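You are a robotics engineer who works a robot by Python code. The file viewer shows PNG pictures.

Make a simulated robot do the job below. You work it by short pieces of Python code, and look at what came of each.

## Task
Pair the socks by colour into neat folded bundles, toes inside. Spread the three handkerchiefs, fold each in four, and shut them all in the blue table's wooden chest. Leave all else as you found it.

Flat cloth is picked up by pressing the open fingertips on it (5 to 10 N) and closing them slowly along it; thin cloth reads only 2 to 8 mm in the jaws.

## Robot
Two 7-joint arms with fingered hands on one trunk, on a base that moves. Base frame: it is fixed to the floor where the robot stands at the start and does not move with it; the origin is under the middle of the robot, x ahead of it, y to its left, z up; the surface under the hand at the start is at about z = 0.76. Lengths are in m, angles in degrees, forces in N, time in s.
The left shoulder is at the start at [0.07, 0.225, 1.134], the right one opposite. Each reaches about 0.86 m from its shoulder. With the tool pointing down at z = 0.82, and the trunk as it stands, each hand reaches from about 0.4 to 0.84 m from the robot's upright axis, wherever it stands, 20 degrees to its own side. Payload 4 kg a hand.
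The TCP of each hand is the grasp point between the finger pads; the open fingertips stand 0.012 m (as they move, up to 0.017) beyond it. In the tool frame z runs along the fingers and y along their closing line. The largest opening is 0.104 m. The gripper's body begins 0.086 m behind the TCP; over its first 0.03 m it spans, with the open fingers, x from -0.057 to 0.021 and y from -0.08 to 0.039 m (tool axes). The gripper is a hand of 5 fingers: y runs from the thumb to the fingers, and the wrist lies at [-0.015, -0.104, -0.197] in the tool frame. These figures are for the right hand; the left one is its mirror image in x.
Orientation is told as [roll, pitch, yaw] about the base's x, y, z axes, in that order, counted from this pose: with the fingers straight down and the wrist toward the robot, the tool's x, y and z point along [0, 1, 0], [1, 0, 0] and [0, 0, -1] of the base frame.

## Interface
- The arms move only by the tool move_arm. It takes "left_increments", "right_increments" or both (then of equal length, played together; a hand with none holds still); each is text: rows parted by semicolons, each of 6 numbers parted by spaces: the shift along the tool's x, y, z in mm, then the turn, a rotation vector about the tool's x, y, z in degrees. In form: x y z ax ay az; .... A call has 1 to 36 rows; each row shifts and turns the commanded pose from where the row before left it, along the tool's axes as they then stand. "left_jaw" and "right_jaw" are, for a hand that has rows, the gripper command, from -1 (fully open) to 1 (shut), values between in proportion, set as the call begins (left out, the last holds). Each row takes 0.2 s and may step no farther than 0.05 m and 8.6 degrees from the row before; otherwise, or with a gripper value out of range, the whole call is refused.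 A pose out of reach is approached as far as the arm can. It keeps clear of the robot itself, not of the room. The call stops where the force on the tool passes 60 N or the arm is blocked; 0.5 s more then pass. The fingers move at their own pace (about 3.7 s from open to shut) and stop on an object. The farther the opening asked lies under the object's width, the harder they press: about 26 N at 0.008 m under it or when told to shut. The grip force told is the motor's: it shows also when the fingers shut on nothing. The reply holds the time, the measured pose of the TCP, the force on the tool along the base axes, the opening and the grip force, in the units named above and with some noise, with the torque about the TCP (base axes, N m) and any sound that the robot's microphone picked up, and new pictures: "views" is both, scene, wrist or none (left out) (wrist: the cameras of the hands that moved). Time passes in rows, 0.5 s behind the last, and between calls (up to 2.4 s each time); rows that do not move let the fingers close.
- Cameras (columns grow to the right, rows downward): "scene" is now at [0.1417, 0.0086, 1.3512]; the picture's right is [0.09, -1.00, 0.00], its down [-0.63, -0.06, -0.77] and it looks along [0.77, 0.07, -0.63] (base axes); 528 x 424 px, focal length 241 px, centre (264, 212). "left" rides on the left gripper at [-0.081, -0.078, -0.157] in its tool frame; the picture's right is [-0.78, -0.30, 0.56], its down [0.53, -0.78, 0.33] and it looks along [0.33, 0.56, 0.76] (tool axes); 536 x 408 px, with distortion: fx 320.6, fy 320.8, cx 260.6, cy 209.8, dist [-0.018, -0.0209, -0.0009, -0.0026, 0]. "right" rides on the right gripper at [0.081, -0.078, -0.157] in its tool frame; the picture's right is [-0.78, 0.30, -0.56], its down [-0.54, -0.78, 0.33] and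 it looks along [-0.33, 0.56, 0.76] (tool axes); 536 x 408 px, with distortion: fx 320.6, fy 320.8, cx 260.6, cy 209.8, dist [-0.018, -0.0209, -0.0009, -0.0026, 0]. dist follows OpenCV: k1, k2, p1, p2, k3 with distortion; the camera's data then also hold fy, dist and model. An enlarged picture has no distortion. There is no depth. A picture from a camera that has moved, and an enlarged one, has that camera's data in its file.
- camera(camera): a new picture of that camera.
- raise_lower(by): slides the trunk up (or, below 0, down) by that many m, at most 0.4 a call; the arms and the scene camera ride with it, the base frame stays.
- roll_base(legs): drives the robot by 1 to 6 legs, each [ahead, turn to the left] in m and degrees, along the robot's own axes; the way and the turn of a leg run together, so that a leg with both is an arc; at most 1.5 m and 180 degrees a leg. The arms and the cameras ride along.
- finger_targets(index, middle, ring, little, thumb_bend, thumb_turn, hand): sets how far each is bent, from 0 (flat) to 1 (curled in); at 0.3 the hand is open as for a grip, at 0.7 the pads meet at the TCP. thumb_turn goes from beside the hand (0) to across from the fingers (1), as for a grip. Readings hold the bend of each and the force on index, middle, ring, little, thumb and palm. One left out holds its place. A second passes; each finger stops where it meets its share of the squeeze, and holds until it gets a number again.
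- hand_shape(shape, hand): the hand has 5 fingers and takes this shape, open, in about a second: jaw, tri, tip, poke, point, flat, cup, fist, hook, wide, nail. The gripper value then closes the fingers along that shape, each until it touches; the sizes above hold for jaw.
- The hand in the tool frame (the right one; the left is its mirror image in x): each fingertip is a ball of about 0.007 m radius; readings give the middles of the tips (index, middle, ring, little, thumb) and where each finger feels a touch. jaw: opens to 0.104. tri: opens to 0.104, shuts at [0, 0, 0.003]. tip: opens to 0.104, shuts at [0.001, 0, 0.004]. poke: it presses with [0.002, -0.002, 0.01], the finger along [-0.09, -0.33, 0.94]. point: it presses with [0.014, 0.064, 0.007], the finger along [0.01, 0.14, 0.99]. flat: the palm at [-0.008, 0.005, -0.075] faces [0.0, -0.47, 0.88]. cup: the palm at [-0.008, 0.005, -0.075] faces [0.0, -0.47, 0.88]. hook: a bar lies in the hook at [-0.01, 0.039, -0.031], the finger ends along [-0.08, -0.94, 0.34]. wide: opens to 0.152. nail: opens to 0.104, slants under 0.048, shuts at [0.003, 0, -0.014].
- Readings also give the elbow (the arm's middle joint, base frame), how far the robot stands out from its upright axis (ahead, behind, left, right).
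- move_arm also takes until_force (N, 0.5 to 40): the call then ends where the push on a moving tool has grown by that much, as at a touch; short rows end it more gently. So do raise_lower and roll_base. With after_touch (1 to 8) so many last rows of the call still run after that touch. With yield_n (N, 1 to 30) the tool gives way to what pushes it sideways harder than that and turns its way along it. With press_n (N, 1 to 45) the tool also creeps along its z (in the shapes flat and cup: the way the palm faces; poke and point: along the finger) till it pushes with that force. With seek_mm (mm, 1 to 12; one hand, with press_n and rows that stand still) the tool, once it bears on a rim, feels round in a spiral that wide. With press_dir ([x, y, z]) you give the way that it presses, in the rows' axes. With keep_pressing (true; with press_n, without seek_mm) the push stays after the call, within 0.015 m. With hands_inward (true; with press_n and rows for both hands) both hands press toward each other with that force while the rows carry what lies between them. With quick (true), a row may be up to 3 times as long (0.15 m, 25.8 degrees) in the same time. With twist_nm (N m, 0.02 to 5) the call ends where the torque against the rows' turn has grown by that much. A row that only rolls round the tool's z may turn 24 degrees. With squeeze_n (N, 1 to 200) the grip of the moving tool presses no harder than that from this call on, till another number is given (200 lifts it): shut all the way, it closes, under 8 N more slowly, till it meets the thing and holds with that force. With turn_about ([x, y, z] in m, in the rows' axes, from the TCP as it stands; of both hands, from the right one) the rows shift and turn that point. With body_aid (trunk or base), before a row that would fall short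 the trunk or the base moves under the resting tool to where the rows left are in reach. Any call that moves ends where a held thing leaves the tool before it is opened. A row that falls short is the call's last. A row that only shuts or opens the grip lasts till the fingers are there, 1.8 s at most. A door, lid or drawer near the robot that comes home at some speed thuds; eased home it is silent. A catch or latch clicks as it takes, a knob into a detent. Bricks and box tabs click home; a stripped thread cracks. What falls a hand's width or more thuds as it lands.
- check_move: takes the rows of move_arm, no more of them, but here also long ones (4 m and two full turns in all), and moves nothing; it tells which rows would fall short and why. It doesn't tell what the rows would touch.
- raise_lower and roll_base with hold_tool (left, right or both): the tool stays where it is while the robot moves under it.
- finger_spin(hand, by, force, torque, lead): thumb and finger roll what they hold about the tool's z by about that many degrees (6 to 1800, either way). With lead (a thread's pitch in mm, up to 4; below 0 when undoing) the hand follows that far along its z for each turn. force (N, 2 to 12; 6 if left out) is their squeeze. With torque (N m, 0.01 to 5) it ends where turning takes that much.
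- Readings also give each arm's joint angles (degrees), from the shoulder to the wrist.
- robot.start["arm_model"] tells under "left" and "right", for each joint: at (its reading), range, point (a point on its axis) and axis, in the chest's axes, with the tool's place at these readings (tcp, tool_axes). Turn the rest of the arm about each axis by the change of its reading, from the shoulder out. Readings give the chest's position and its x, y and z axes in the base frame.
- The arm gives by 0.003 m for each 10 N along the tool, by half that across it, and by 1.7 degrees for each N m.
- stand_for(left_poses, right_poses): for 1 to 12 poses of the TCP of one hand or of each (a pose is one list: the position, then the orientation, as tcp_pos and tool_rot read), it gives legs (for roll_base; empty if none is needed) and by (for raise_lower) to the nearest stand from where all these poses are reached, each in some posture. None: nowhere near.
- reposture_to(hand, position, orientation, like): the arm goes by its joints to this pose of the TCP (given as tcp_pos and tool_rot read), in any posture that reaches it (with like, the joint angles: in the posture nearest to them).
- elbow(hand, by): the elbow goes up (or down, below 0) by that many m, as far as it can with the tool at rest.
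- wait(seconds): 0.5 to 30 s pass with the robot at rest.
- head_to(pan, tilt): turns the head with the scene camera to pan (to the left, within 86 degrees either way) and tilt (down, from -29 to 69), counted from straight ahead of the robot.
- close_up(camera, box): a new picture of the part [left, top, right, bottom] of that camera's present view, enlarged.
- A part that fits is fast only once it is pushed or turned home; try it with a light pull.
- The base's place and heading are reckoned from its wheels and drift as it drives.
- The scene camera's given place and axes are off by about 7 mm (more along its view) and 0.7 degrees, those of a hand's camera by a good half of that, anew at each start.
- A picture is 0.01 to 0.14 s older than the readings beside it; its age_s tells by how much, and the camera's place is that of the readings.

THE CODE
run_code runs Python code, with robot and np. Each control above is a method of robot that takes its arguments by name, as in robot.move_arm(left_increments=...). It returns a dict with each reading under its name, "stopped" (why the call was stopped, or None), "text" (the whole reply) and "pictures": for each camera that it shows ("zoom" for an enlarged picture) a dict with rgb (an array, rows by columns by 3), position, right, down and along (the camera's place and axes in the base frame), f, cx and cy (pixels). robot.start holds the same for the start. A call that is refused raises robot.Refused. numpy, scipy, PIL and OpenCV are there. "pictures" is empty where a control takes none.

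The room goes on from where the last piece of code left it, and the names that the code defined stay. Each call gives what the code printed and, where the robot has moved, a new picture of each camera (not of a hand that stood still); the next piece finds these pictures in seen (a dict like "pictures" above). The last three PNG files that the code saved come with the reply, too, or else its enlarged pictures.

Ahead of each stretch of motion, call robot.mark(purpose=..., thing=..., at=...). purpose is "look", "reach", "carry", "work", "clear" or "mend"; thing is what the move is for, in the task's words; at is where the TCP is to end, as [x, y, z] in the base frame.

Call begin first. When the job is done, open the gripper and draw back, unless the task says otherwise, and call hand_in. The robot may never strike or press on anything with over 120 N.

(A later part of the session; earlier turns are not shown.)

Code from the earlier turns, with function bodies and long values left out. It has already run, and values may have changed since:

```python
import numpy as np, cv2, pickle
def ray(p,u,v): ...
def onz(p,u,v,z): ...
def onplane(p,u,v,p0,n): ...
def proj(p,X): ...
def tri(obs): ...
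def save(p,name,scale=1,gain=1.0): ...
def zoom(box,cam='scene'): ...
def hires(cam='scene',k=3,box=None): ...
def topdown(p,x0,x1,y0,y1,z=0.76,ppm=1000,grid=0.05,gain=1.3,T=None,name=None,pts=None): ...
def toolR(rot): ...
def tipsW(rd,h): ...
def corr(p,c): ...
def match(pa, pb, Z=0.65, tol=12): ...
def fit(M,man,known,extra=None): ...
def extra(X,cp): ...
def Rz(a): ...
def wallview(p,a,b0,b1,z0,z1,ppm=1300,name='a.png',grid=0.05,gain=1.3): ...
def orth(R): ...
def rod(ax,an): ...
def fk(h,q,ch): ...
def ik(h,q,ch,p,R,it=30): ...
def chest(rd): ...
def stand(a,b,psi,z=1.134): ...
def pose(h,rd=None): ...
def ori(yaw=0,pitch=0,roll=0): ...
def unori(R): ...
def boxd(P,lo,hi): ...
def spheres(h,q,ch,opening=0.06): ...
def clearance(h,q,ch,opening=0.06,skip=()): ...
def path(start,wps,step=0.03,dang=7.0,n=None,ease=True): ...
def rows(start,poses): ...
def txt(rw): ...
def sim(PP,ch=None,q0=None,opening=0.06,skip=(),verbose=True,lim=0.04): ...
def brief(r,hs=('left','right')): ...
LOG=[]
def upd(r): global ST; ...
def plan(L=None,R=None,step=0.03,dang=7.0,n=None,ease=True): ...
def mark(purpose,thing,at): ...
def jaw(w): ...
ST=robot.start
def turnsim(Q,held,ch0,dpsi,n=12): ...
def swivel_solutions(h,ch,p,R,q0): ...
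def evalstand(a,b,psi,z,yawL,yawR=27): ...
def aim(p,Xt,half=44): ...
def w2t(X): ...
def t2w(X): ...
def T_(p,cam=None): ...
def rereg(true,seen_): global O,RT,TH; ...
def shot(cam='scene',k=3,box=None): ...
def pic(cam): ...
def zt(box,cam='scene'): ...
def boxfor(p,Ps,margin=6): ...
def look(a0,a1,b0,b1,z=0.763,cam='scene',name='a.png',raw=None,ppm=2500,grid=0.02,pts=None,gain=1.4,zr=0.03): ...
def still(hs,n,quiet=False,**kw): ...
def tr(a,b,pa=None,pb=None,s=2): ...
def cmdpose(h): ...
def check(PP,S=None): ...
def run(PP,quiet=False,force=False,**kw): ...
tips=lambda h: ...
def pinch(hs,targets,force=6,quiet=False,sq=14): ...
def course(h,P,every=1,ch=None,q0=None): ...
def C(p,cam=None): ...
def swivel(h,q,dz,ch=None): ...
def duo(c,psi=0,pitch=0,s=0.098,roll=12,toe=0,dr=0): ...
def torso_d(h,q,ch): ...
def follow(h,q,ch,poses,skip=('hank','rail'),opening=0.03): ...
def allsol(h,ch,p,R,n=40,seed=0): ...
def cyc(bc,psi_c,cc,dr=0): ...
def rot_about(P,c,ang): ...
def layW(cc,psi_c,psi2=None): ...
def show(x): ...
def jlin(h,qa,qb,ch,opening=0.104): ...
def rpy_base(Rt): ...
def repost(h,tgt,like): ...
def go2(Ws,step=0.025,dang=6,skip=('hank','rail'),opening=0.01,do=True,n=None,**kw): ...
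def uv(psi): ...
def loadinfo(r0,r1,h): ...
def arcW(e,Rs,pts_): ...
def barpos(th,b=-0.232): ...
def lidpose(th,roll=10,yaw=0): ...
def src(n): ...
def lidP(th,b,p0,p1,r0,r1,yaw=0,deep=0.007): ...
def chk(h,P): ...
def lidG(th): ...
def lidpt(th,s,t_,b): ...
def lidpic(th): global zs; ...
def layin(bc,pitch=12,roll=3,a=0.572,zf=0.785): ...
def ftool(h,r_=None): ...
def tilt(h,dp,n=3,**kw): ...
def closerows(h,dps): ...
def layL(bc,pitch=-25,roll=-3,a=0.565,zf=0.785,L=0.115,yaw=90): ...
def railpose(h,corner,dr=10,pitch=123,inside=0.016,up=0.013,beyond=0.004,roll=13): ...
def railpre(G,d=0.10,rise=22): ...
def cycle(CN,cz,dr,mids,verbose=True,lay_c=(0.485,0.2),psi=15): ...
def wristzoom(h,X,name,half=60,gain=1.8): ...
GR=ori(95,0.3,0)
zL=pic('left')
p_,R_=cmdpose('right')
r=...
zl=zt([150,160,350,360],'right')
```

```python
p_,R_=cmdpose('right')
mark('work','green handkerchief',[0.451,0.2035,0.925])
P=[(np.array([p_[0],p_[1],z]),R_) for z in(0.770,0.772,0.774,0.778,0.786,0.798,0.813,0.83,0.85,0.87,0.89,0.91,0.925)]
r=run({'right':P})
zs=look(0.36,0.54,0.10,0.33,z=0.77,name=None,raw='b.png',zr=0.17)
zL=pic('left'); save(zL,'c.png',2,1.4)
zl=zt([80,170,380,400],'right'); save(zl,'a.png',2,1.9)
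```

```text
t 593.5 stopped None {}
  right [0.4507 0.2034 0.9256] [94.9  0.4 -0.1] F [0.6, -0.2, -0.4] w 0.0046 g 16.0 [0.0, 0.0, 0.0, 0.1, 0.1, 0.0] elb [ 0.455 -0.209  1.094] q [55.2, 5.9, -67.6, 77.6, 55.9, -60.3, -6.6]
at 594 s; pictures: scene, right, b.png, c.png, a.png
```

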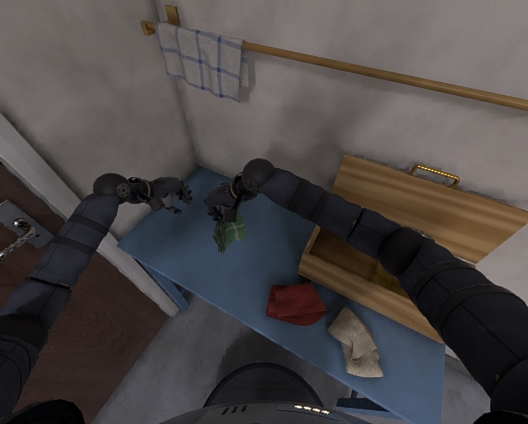

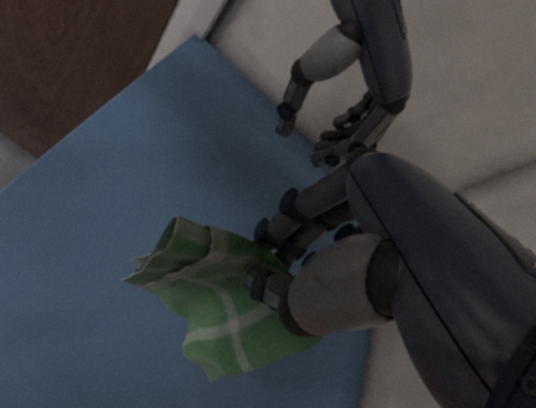

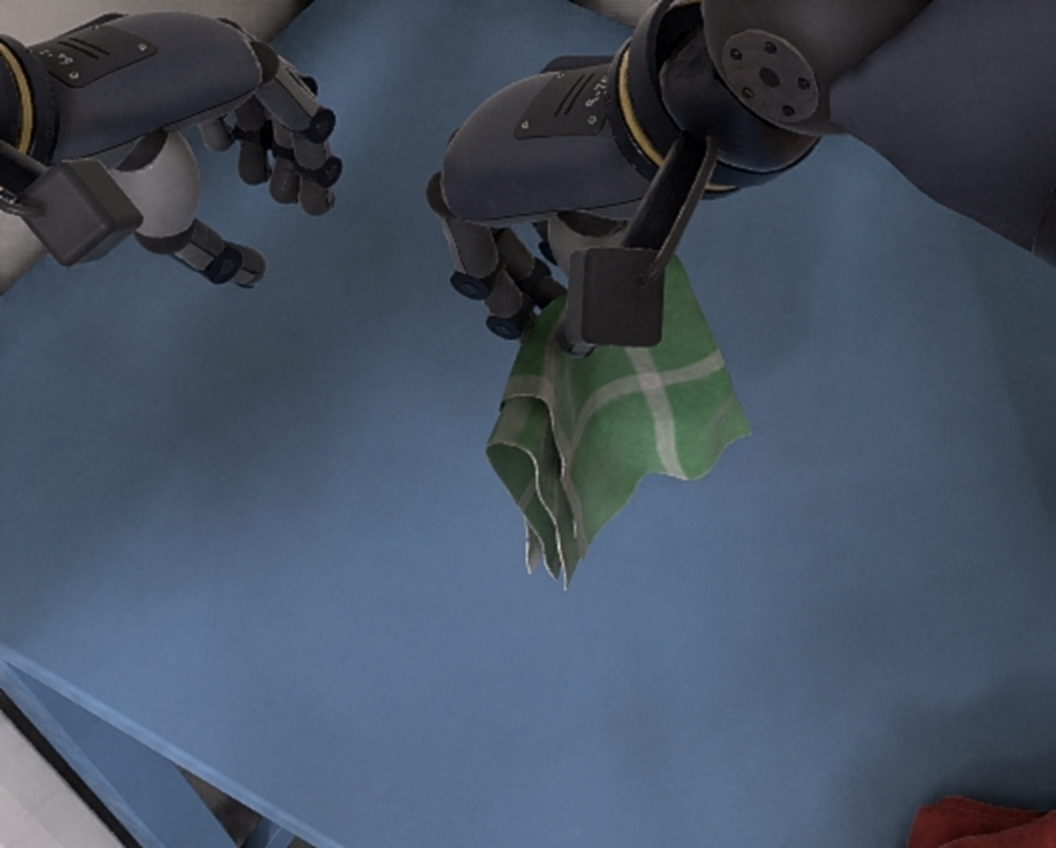

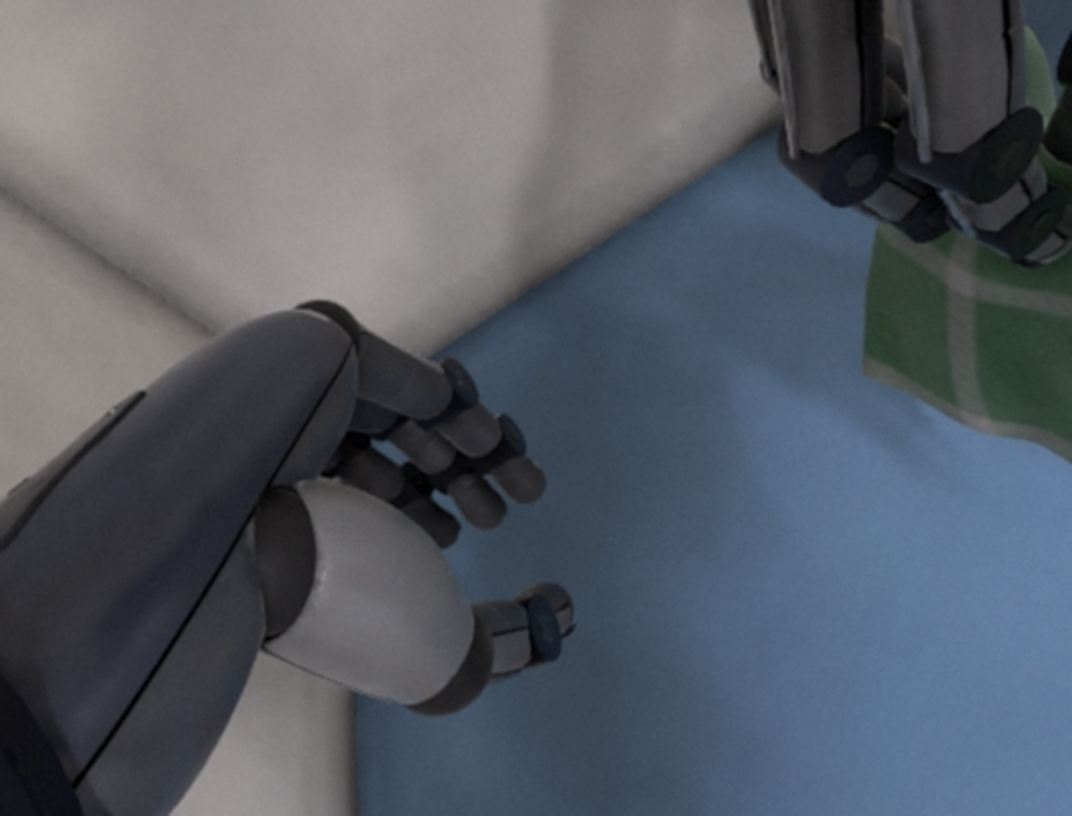

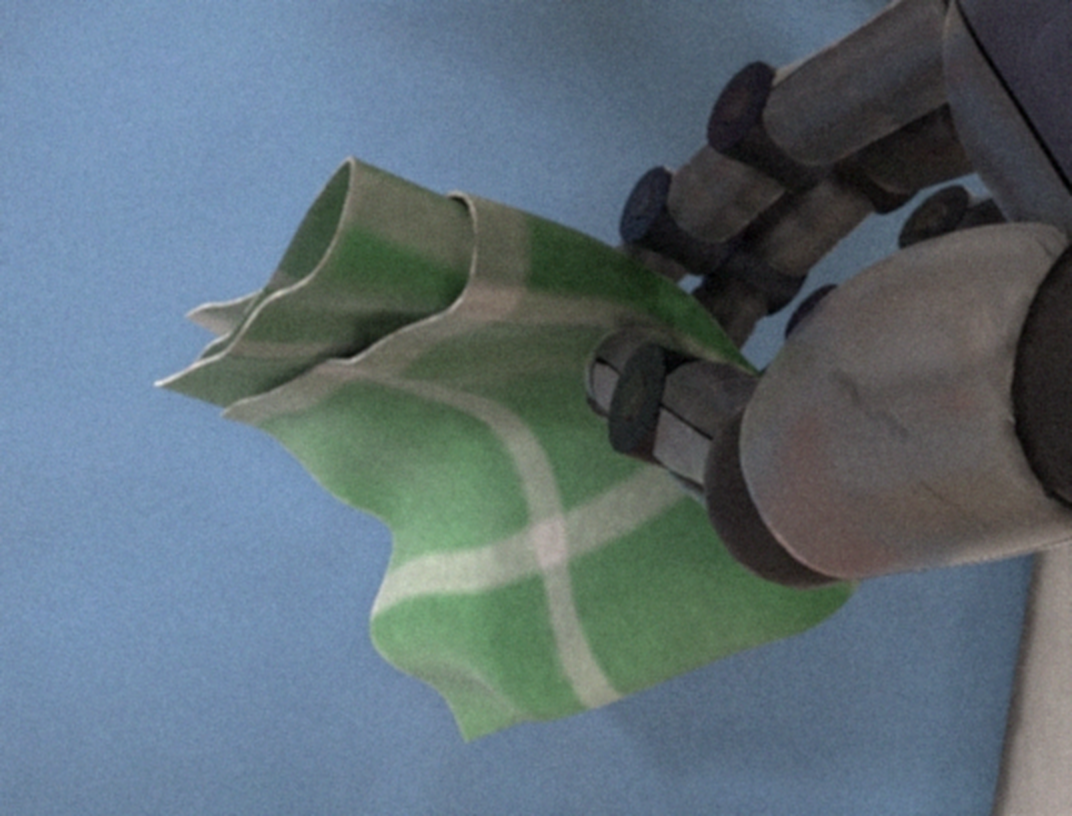

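```python
p_,R_=pose('right')
for nm,a_,b_ in[('corner',(566,590),(157,385)),('corner2',(530,572),(188,316)),('flare',(750,434),(468,740)),('apex',(487,452),(350,158))]:
    X=tr(a_,b_); print('   ',nm,((X-p_)@R_).round(3))
X=onplane(zL,865/2,372/2,p_-0.0*R_[:,1],R_[:,1]); print(((X-p_)@R_).round(3))
X=onplane(zL,865/2,372/2,p_-0.03*R_[:,1],R_[:,1]); print(((X-p_)@R_).round(3))
```

```text
[0.3974 0.1838 0.8184] [0.0009 0.0009]
    corner [ 0.055 -0.016  0.107]
[0.3933 0.1971 0.8285] [0.0011 0.0011]
    corner2 [ 0.058 -0.002  0.097]
[0.4916 0.1507 0.8353] [0.0012 0.0012]
    flare [-0.036 -0.057  0.09 ]
[0.3927 0.202  0.9186] [0.0003 0.0003]
    apex [0.058 0.004 0.007]
[-0.104 -0.     0.201]
[-0.167 -0.03   0.306]
at 594 s; pictures: none, as the robot has not moved
```

```python
a_=0.572
W=[(np.array([0.485,0.11,1.005]),ori(93,0,0)),(np.array([0.54,-0.07,1.025]),ori(91,-2,0)),(np.array([0.565,-0.25,1.01]),ori(90,-4,0)),(np.array([a_,-0.335,0.95]),ori(90,-6,0)),(np.array([a_,-0.348,0.903]),ori(90,-10,0))]
PP=plan(R=W,step=0.032,dang=6)
sim(PP,opening=0.01)
mark('carry','green handkerchief',[a_,-0.228,0.792])
r=run(PP)
zl=pic('right'); save(zl,'a.png',2,1.9)
zs=look(0.48,0.66,-0.45,-0.18,z=0.77,name=None,raw='b.png',zr=0.14)
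```

```text
right n 22 err 0.0000 q [ 24.  86. -51. 104. 105. -48. -59.] elbow [ 0.375 -0.601  1.248] max b -0.219 {'rail': (0.031, 'fore', 14), 'lid1': (0.033, 'fing', 21)}
t 599.2 stopped None {}
  right [ 0.5727 -0.3482  0.9028] [90.2 -9.8 -0.3] F [0.7, -0.8, 0.7] w 0.0042 g 15.9 [0.0, 0.0, 0.0, 0.0, 0.0, 0.1] elb [ 0.376 -0.602  1.248] q [22.7, 86.3, -49.3, 103.5, 105.2, -48.1, -59.6]
at 600 s; pictures: scene, right, a.png, b.png
```

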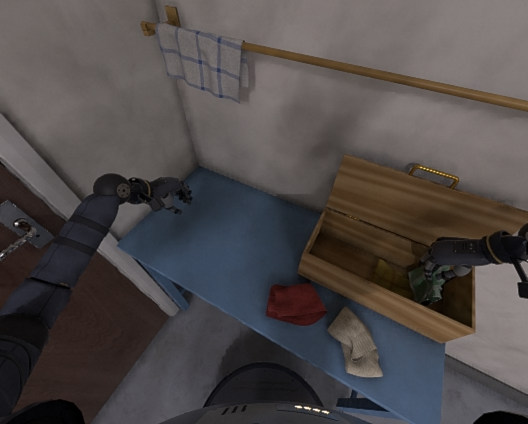

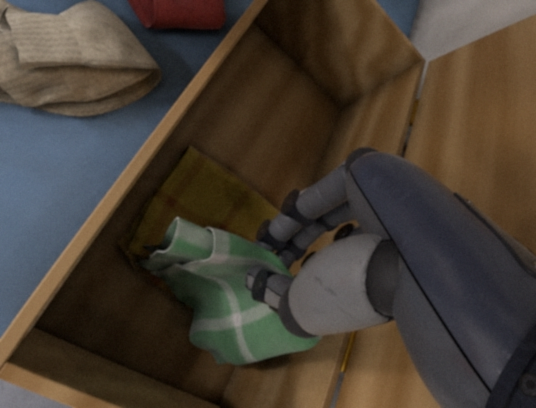

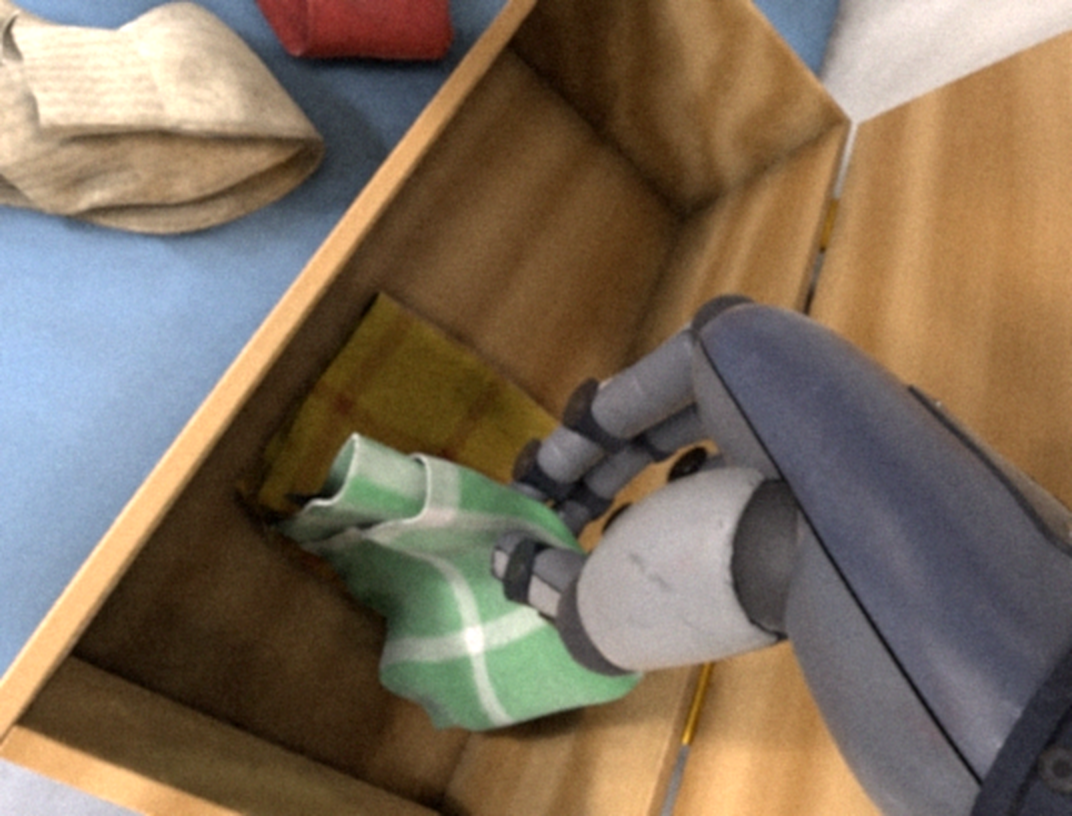

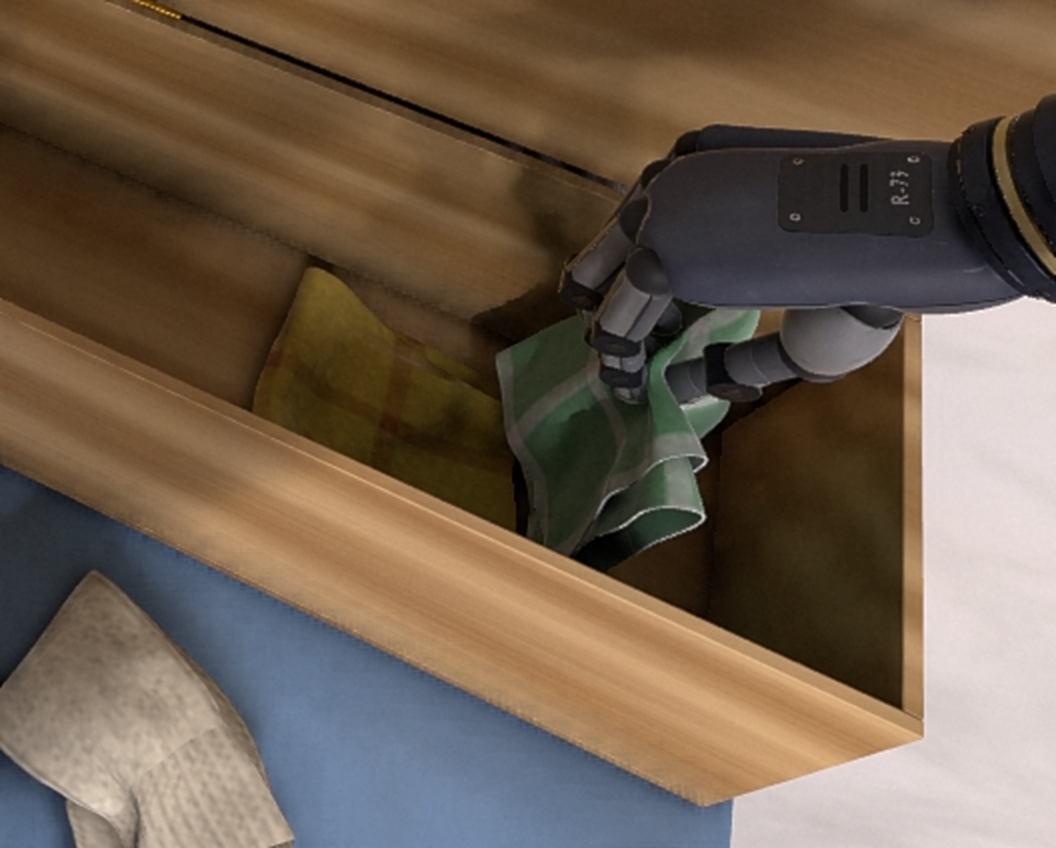

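```python
W=[(np.array([a_,-0.322,0.895]),ori(90,-12,0)),(np.array([a_,-0.308,0.878]),ori(90,-14,0)),(np.array([a_,-0.274,0.846]),ori(90,-20,0)),(np.array([a_,-0.24,0.816]),ori(90,-26,0)),(np.array([a_,-0.207,0.793]),ori(90,-31,0))]
PP=plan(R=W,step=0.014,dang=4)
sim(PP,opening=0.01)
r=run(PP)
zs=look(0.48,0.66,-0.42,-0.14,z=0.77,name=None,raw='b.png',zr=0.10)
zl=pic('right'); save(zl,'a.png',2,1.9)
```

```text
right n 14 err 0.0002 q [ 37.  47. -61.  90.  59. -72. -26.] elbow [ 0.442 -0.458  1.095] max b -0.458 {'cback': (0.024, 'fing', 5), 'lid1': (0.033, 'fing', 1)}
t 602.9 stopped None {}
  right [ 0.5716 -0.2071  0.7924] [ 90.2 -31.2   0.4] F [1.6, -0.1, 2.0] w 0.0042 g 16.2 [0.0, 0.0, 0.0, 0.0, 0.0, 0.0] elb [ 0.445 -0.457  1.098] q [38.6, 47.6, -62.9, 89.6, 60.3, -71.4, -26.0]
at 603 s; pictures: scene, right, b.png, a.png
```

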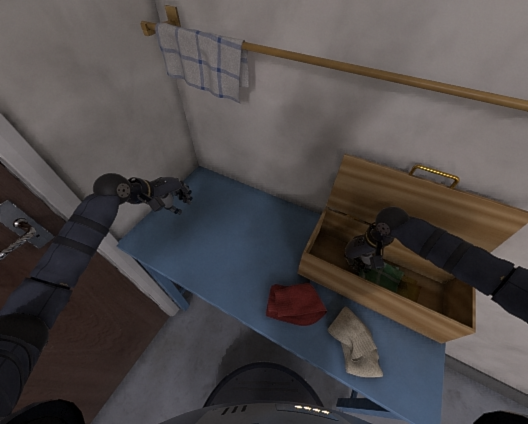

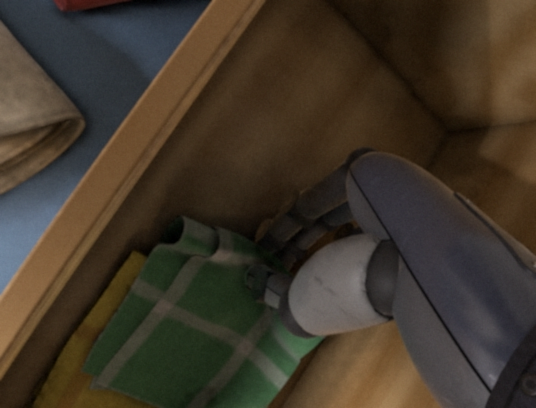

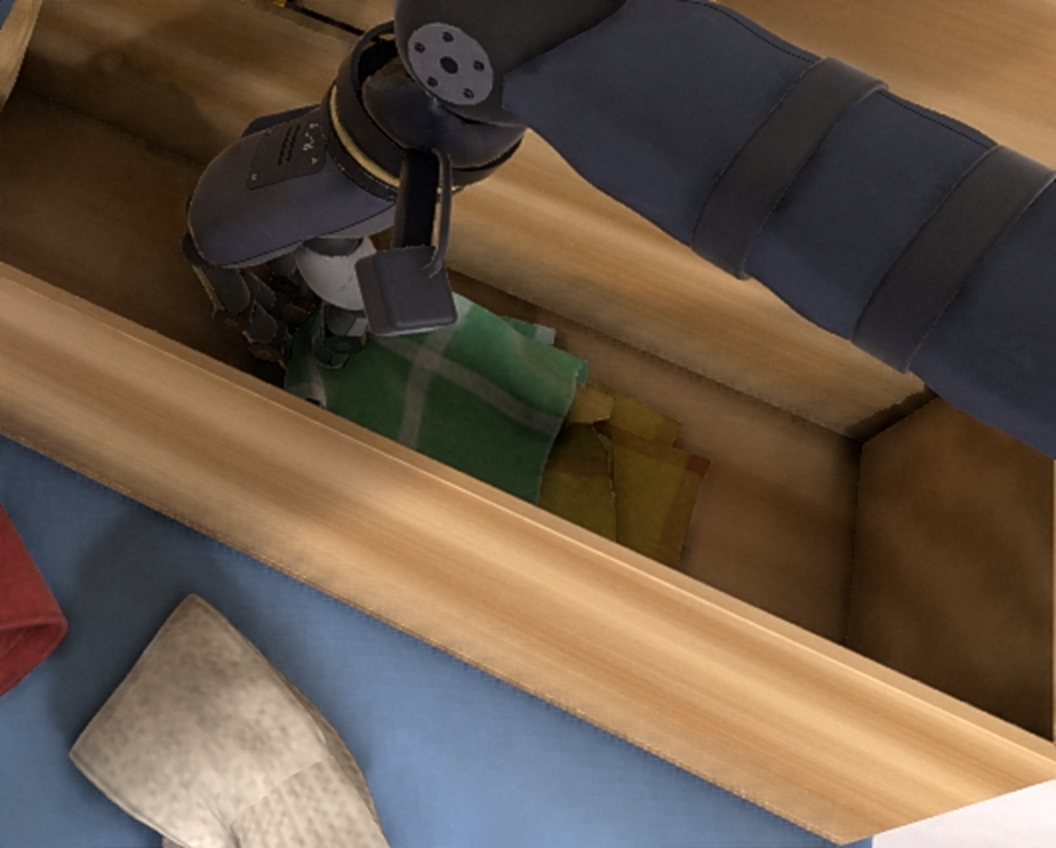

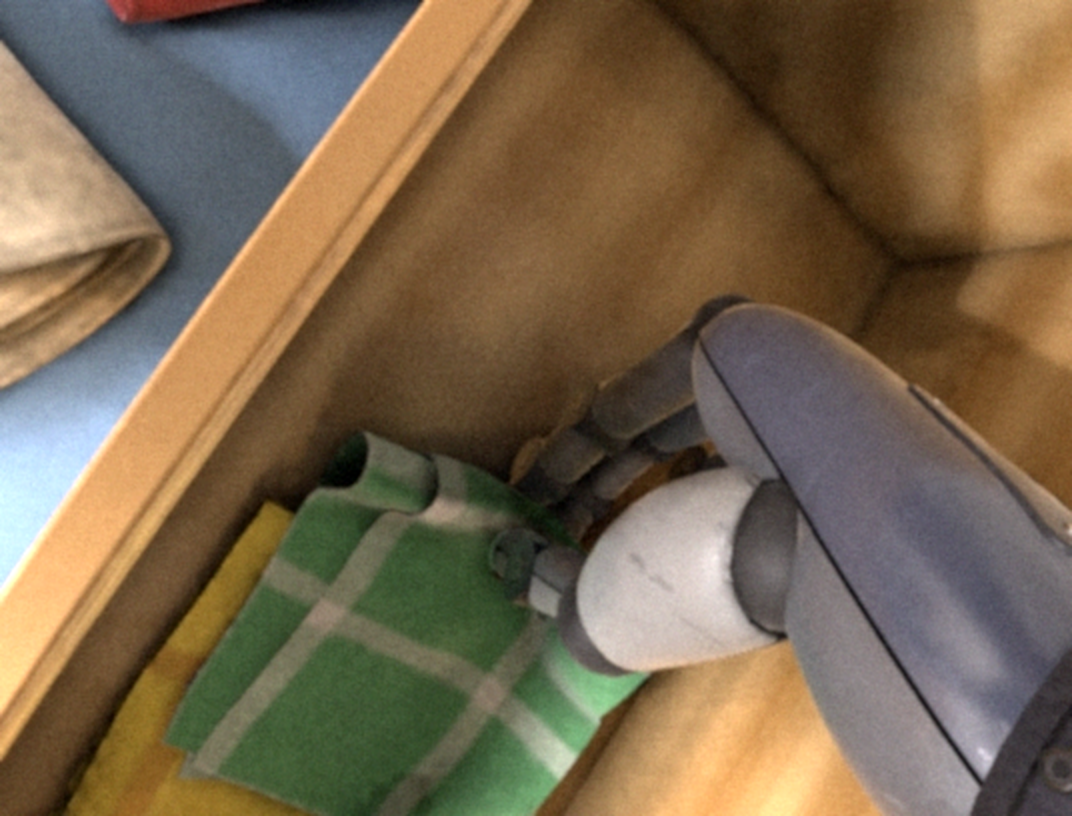

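```python
p_,R_=cmdpose('right')
mark('clear','green handkerchief',[0.56,-0.15,0.93])
P=[(p_+np.array(d),R_) for d in([0,0,0.0],[0,0.002,0.0],[0,0.006,0.001],[0,0.014,0.001],[0,0.024,0.002],[0,0.032,0.006],[0,0.038,0.014])]
P+=path(P[-1],[(np.array([a_-0.003,-0.162,0.845]),ori(88,-22,0)),(np.array([a_-0.012,-0.155,0.925]),ori(78,-6,0))],0.028,6)
sim({'right':P},opening=0.022)
r=run({'right':P},right_jaw=jaw(0.022),squeeze_n=10)
zs=look(0.48,0.66,-0.42,-0.14,z=0.78,name='c.png',raw='b.png',zr=0.06,ppm=3000,gain=1.5)
zl=pic('right'); save(zl,'a.png',2,1.9)
```

```text
right n 13 err 0.0001 q [ 35.  61. -49. 112.  70. -59. -11.] elbow [ 0.428 -0.522  1.141] max b -0.430 {'cback': (0.023, 'palm', 0), 'lid1': (0.033, 'palm', 7)}
t 606.6 stopped None {}
  right [ 0.559  -0.1552  0.9259] [77.9 -5.9 -0.1] F [0.3, -0.9, -0.7] w 0.0236 g 0.1 [0.1, 0.1, 0.0, 0.0, 0.0, 0.1] elb [ 0.426 -0.523  1.14 ] q [34.0, 60.9, -47.7, 112.3, 69.7, -59.6, -10.7]
at 607 s; pictures: scene, right, c.png, b.png, a.png
```

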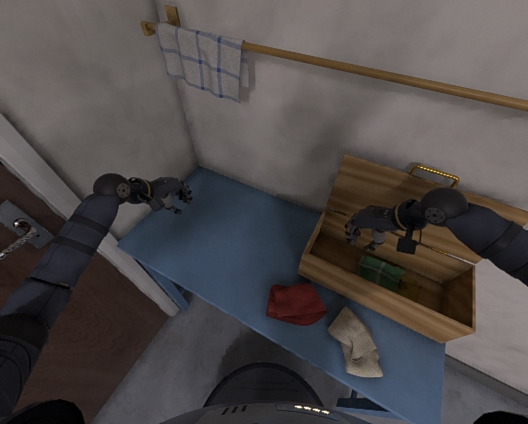

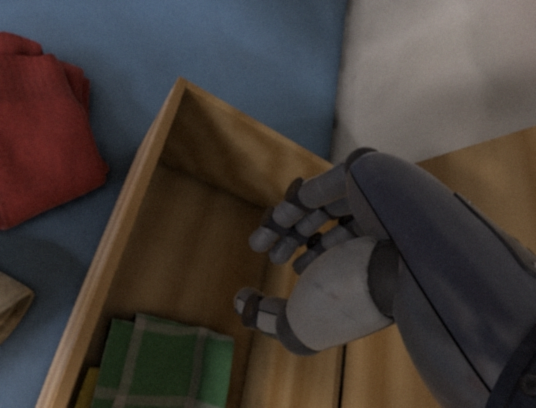

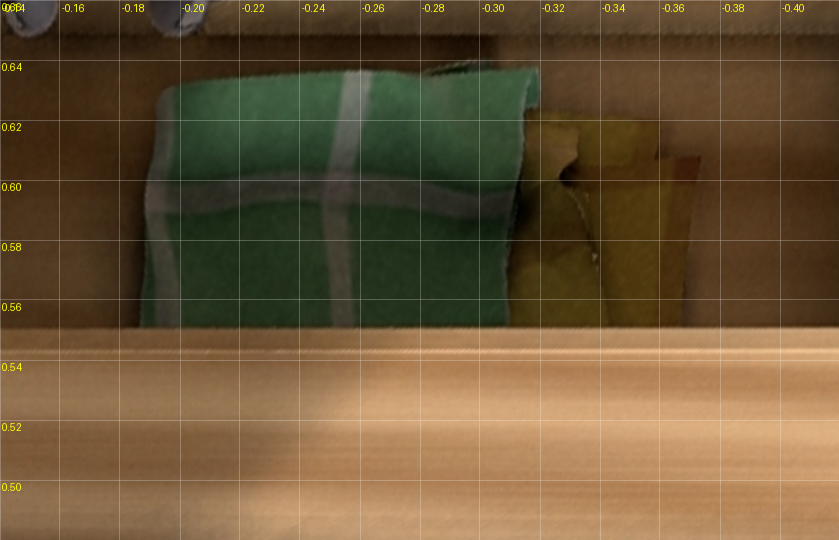

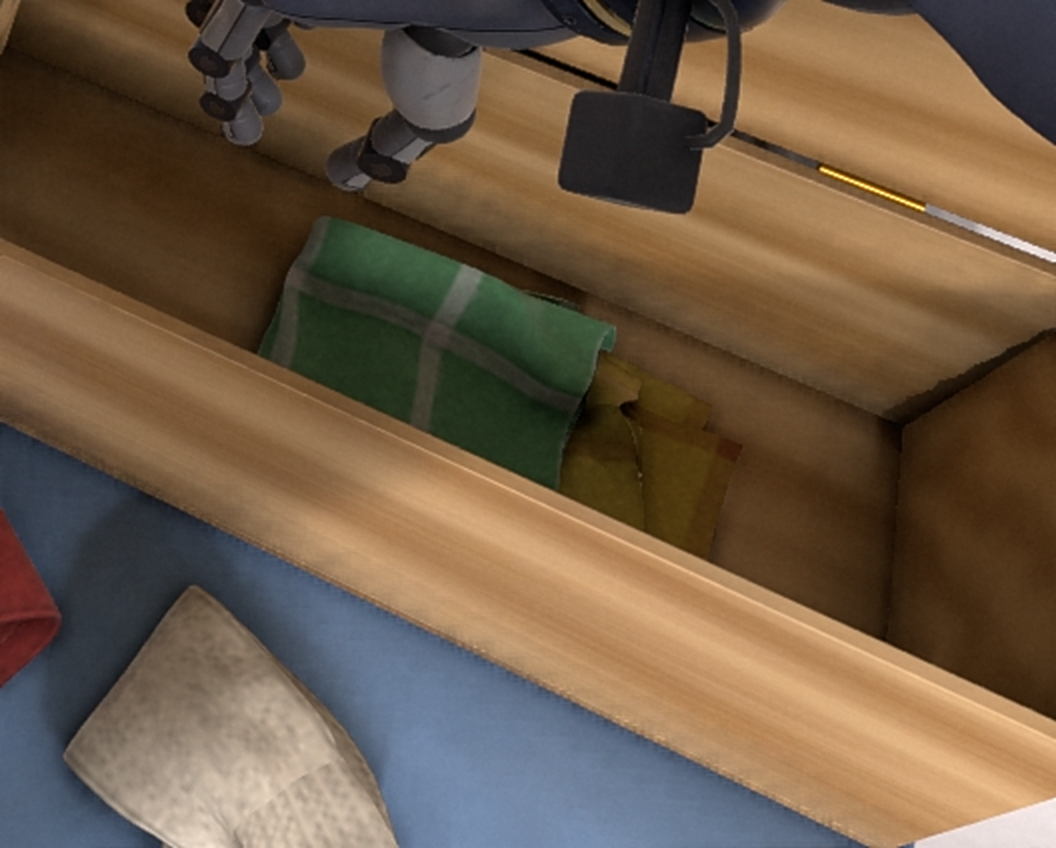

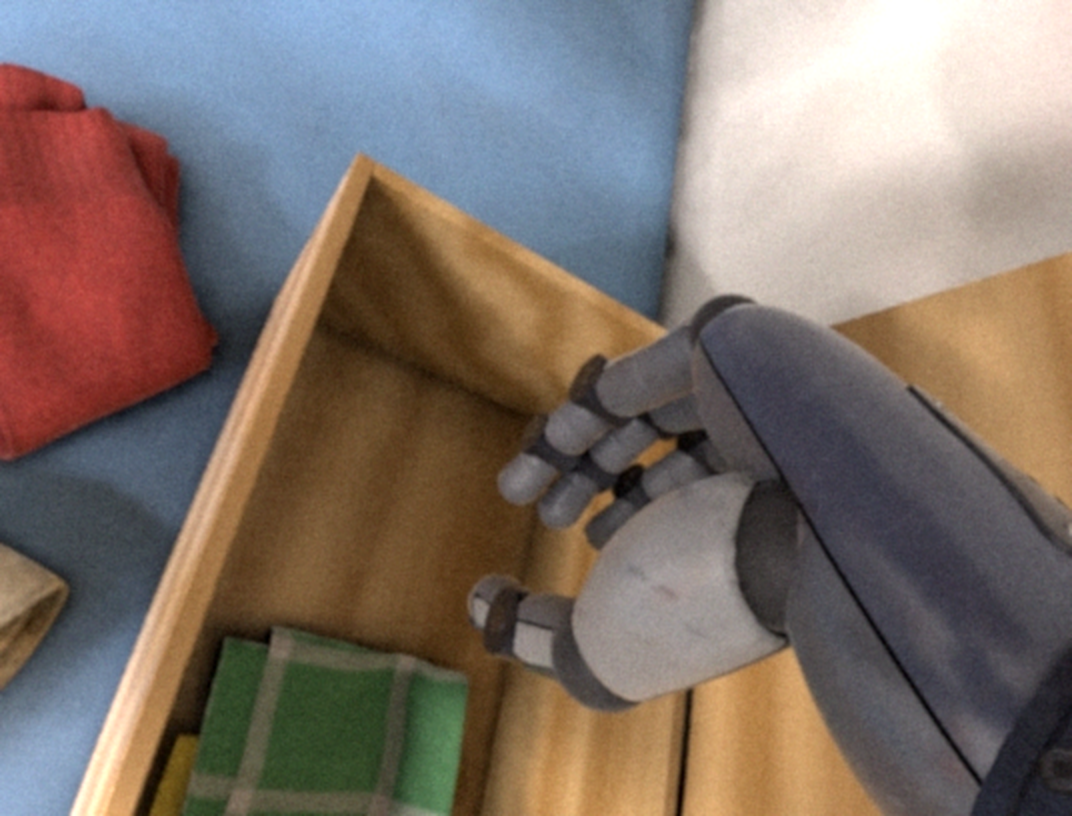

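```python
zs=look(0.54,0.65,-0.39,-0.29,z=0.775,name='c.png',raw='b.png',zr=0.02,ppm=7000,grid=0.01,gain=2.2)
```

```text
at 607 s; pictures: c.png, b.png
```

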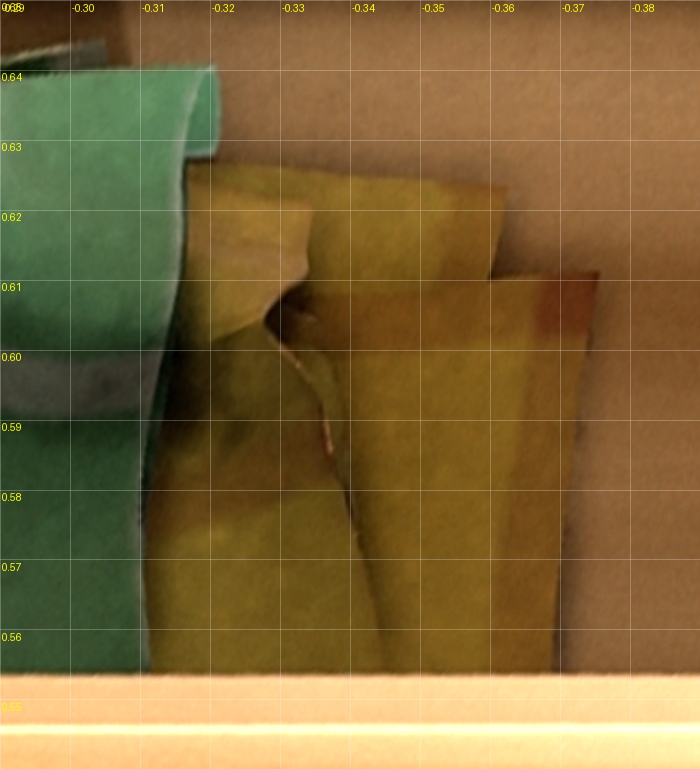

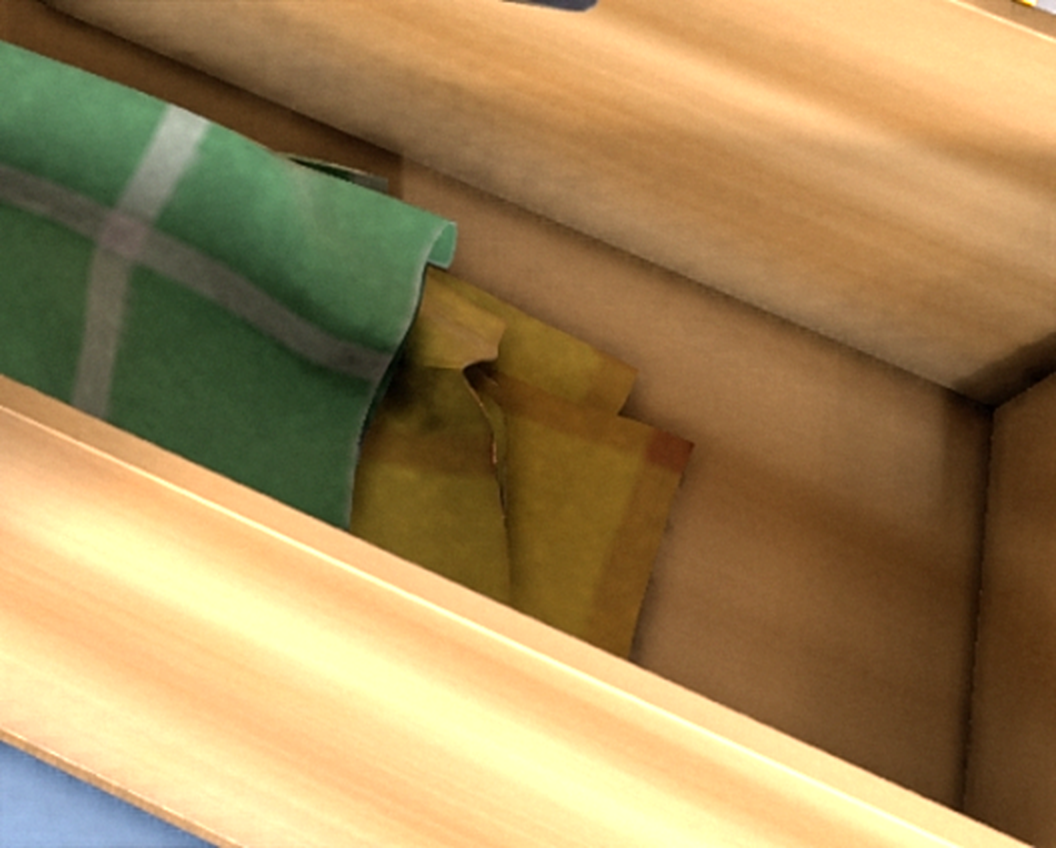

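```python
print(onz(zl,178/2,737/2,0.773).round(4), onz(zl,150/2,812/2,0.773).round(4), onz(zl,224/2,638/2,0.778).round(4), onz(zl,467/2,675/2,0.785).round(4))
# earlier wrist view, rebuilt from the logged pose
for i,r_ in enumerate(LOG):
    if abs(r_['clock']-515.6)<0.11: r_old=r_
p0,R0=pose('right',r_old); p1,R1=pose('right')
Rr=R0@R1.T; old=dict(zl); old['position']=p0+Rr@(zl['position']-p1)
for k in('right','down','along'): old[k]=Rr@zl[k]
print(onz(old,228/2,620/2,0.773).round(4), onz(old,497/2,695/2,0.78).round(4))
```

```text
[ 0.5054 -0.2397  0.773 ] [ 0.5045 -0.2678  0.773 ] [ 0.5092 -0.199   0.778 ] [ 0.6238 -0.1929  0.785 ]
[ 0.5074 -0.2442  0.773 ] [ 0.6428 -0.2456  0.78  ]
at 607 s; pictures: none, as the robot has not moved
```

```python
ch=chest(ST); q0=np.radians(ST['right_joint angles'])
for yaw in(20,0,-15):
  for pitch in(0,4,8):
    T_c=np.array([0.60,-0.327,0.785]); Rc=ori(yaw,pitch,0)
    P=path(pose('right'),[(np.array([0.575,-0.25,0.935]),ori(40+yaw/2,0,0)),(T_c+[-0.005,0,0.09],Rc),(T_c,Rc),(T_c+[0,-0.03,0.003],Rc)],0.025,6)
    y=follow('right',q0,ch,P,skip=(),opening=0.02); print(yaw,pitch,len(P),show(y))
    print('    ',{k:(round(float(d_),3),n_) for k,(d_,n_) in clearance('right',y['Q'][-1],ch,0.02).items() if d_<0.03})
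```

```text
20 0 16 ({'err': 0.0001, 'margin': 22, 'jm': (4, 6), 'cl': (-0.008, 'cback', 'fing', 13), 'torso': 0.211}, array([  1.,  76., -46., 103.,  14., -29.,  74.]))
     {'cback': (-0.008, 'fing'), 'cright': (0.015, 'palm'), 'lid1': (0.015, 'palm')}
20 4 16 ({'err': 0.0, 'margin': 21, 'jm': (4, 6), 'cl': (-0.005, 'cback', 'fing', 13), 'torso': 0.211}, array([ -1.,  76., -47., 104.,   0., -28.,  86.]))
     {'cfront': (0.022, 'wrist'), 'cback': (-0.005, 'fing'), 'cright': (0.011, 'palm'), 'lid1': (0.021, 'palm')}
20 8 16 ({'err': 0.0001, 'margin': 21, 'jm': (4, 7), 'cl': (-0.001, 'cback', 'fing', 15), 'torso': 0.211}, array([ -2.,  77., -48., 104., -14., -29.,  99.]))
     {'cfront': (0.011, 'wrist'), 'cback': (-0.001, 'fing'), 'cright': (0.008, 'palm'), 'lid1': (0.027, 'palm')}
0 0 19 ({'err': 0.0, 'margin': 18, 'jm': (4, 8), 'cl': (0.005, 'cback', 'fing', 16), 'torso': 0.206}, array([  0.,  71., -43., 106.,  10., -48.,  89.]))
     {'cfront': (0.026, 'wrist'), 'cback': (0.005, 'fing'), 'cright': (0.021, 'fing'), 'lid1': (0.026, 'palm')}
0 4 19 ({'err': 0.0001, 'margin': 18, 'jm': (4, 9), 'cl': (0.009, 'cback', 'fing', 18), 'torso': 0.205}, array([ -1.,  71., -44., 107.,   2., -49.,  95.]))
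     {'cfront': (0.015, 'wrist'), 'cback': (0.009, 'fing'), 'cright': (0.021, 'fing')}
0 8 19 ({'err': 0.0001, 'margin': 17, 'jm': (4, 9), 'cl': (0.003, 'cfront', 'wrist', 17), 'torso': 0.204}, array([ -3.,  71., -44., 108.,  -6., -50., 101.]))
     {'cfront': (0.005, 'wrist'), 'cback': (0.013, 'fing'), 'cright': (0.021, 'fing')}
-15 0 22 ({'err': 0.0, 'margin': 17, 'jm': (4, 10), 'cl': (0.004, 'cback', 'fing', 20), 'torso': 0.2}, array([  2.,  67., -41., 107.,  10., -62.,  97.]))
     {'cfront': (0.025, 'wrist'), 'cback': (0.004, 'fing'), 'cright': (0.013, 'fing'), 'lid1': (0.026, 'palm')}
-15 4 22 ({'err': 0.0, 'margin': 16, 'jm': (4, 10), 'cl': (0.008, 'cback', 'fing', 21), 'torso': 0.198}, array([  0.,  66., -42., 108.,   4., -63., 101.]))
     {'cfront': (0.015, 'wrist'), 'cback': (0.008, 'fing'), 'cright': (0.014, 'fing')}
-15 8 22 ({'err': 0.0, 'margin': 15, 'jm': (4, 11), 'cl': (0.002, 'cfront', 'wrist', 20), 'torso': 0.197}, array([ -1.,  65., -43., 108.,  -3., -65., 105.]))
     {'cfront': (0.005, 'wrist'), 'cback': (0.012, 'fing'), 'cright': (0.015, 'fing')}
at 607 s; pictures: none, as the robot has not moved
```

```python
zs=look(0.54,0.65,-0.39,-0.29,z=0.775,name=None,raw='b.png',zr=0.02,gain=2.2)
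T_c=np.array([0.596,-0.328,0.785]); Rc=ori(0,4,0)
PP=plan(R=[(np.array([0.572,-0.25,0.935]),ori(38,0,0)),(T_c+[-0.008,0,0.095],Rc),(T_c+[-0.002,0,0.035],Rc)],step=0.025,dang=6)
sim(PP,opening=0.022)
mark('mend','yellow handkerchief',T_c)
r=run(PP)
zl=zt([150,200,350,400],'right'); save(zl,'a.png',2,2.2)
```

```text
right n 17 err 0.0000 q [  2.  72. -44. 114.   5. -56.  93.] elbow [ 0.359 -0.588  1.16 ] max b -0.531 {'cfront': (0.03, 'thumb', 15), 'cback': (0.015, 'fing', 16), 'lid1': (0.025, 'fing', 15), 'lid2': (0.03, 'fing', 7), 'lid3': (0.038, 'fing', 7)}
t 610.3 stopped None {}
  right [ 0.5931 -0.3281  0.8202] [0.  3.8 0.1] F [1.4, -1.0, 1.6] w 0.0236 g 0.1 [0.1, 0.0, 0.0, 0.0, 0.0, 0.1] elb [ 0.363 -0.588  1.165] q [4.0, 72.7, -46.5, 114.2, 5.5, -55.7, 94.3]
at 610 s; pictures: scene, right, b.png, a.png
```

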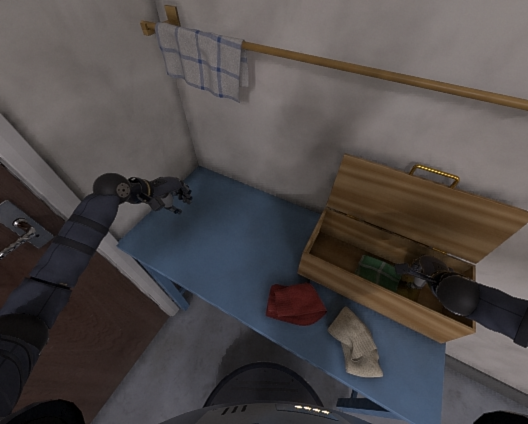

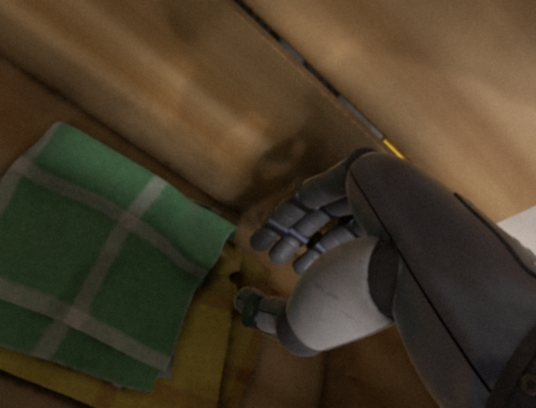

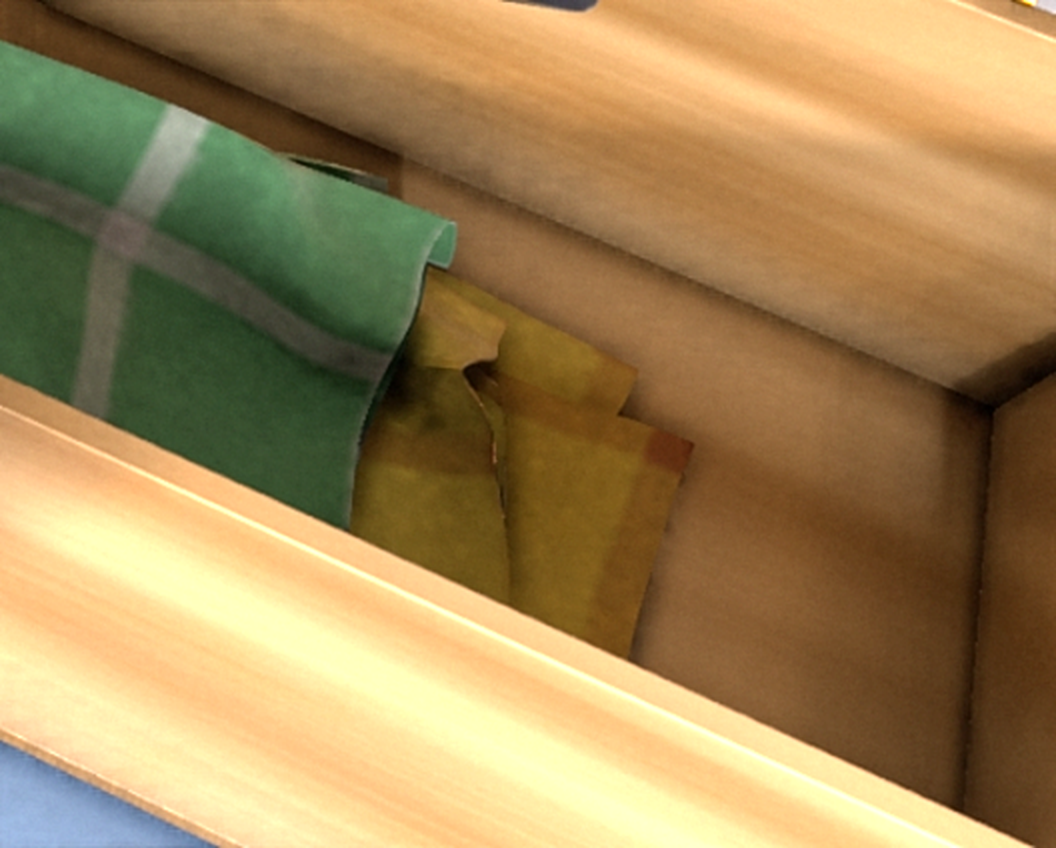

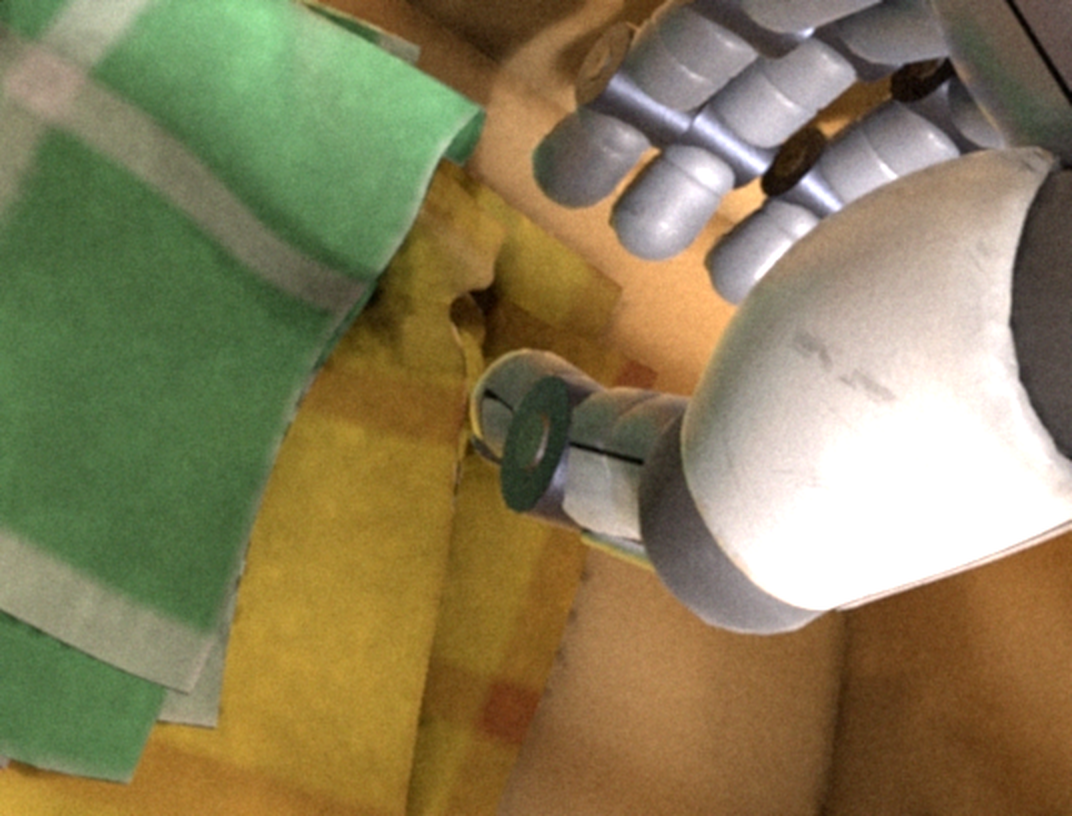

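```python
for nm,a_,b_ in[('ridge end',(463,369),(450,308)),('flap corner',(505,320),(510,225)),('flap lower',(496,356),(490,287)),('bottom outer corner',(636,371),(622,287)),('bottom inner corner',(694,444),(657,373)),('green corner top',(452,222),(482,108)),('green corner low',(450,268),(466,166)),('green stripe end',(388,366),(352,298))]:
    print(nm,end=' '); tr(a_,b_)
topdown(zl,0.50,0.65,-0.39,-0.27,z=0.775,name='c.png',ppm=5500,grid=0.01,gain=2)
```

```text
ridge end [ 0.5842 -0.3166  0.8065] [0. 0.]
flap corner [ 0.6112 -0.3288  0.7903] [0.0002 0.0002]
flap lower [ 0.5922 -0.3231  0.8039] [0.0003 0.0003]
bottom outer corner [ 0.6179 -0.3591  0.7819] [0.0002 0.0002]
bottom inner corner [ 0.608  -0.3736  0.7789] [0.0005 0.0005]
green corner top [ 0.6052 -0.3028  0.8249] [0.0003 0.0003]
green corner low [ 0.602  -0.308   0.8138] [0. 0.]
green stripe end [ 0.5804 -0.3038  0.8014] [0.0002 0.0002]
at 610 s; pictures: c.png
```

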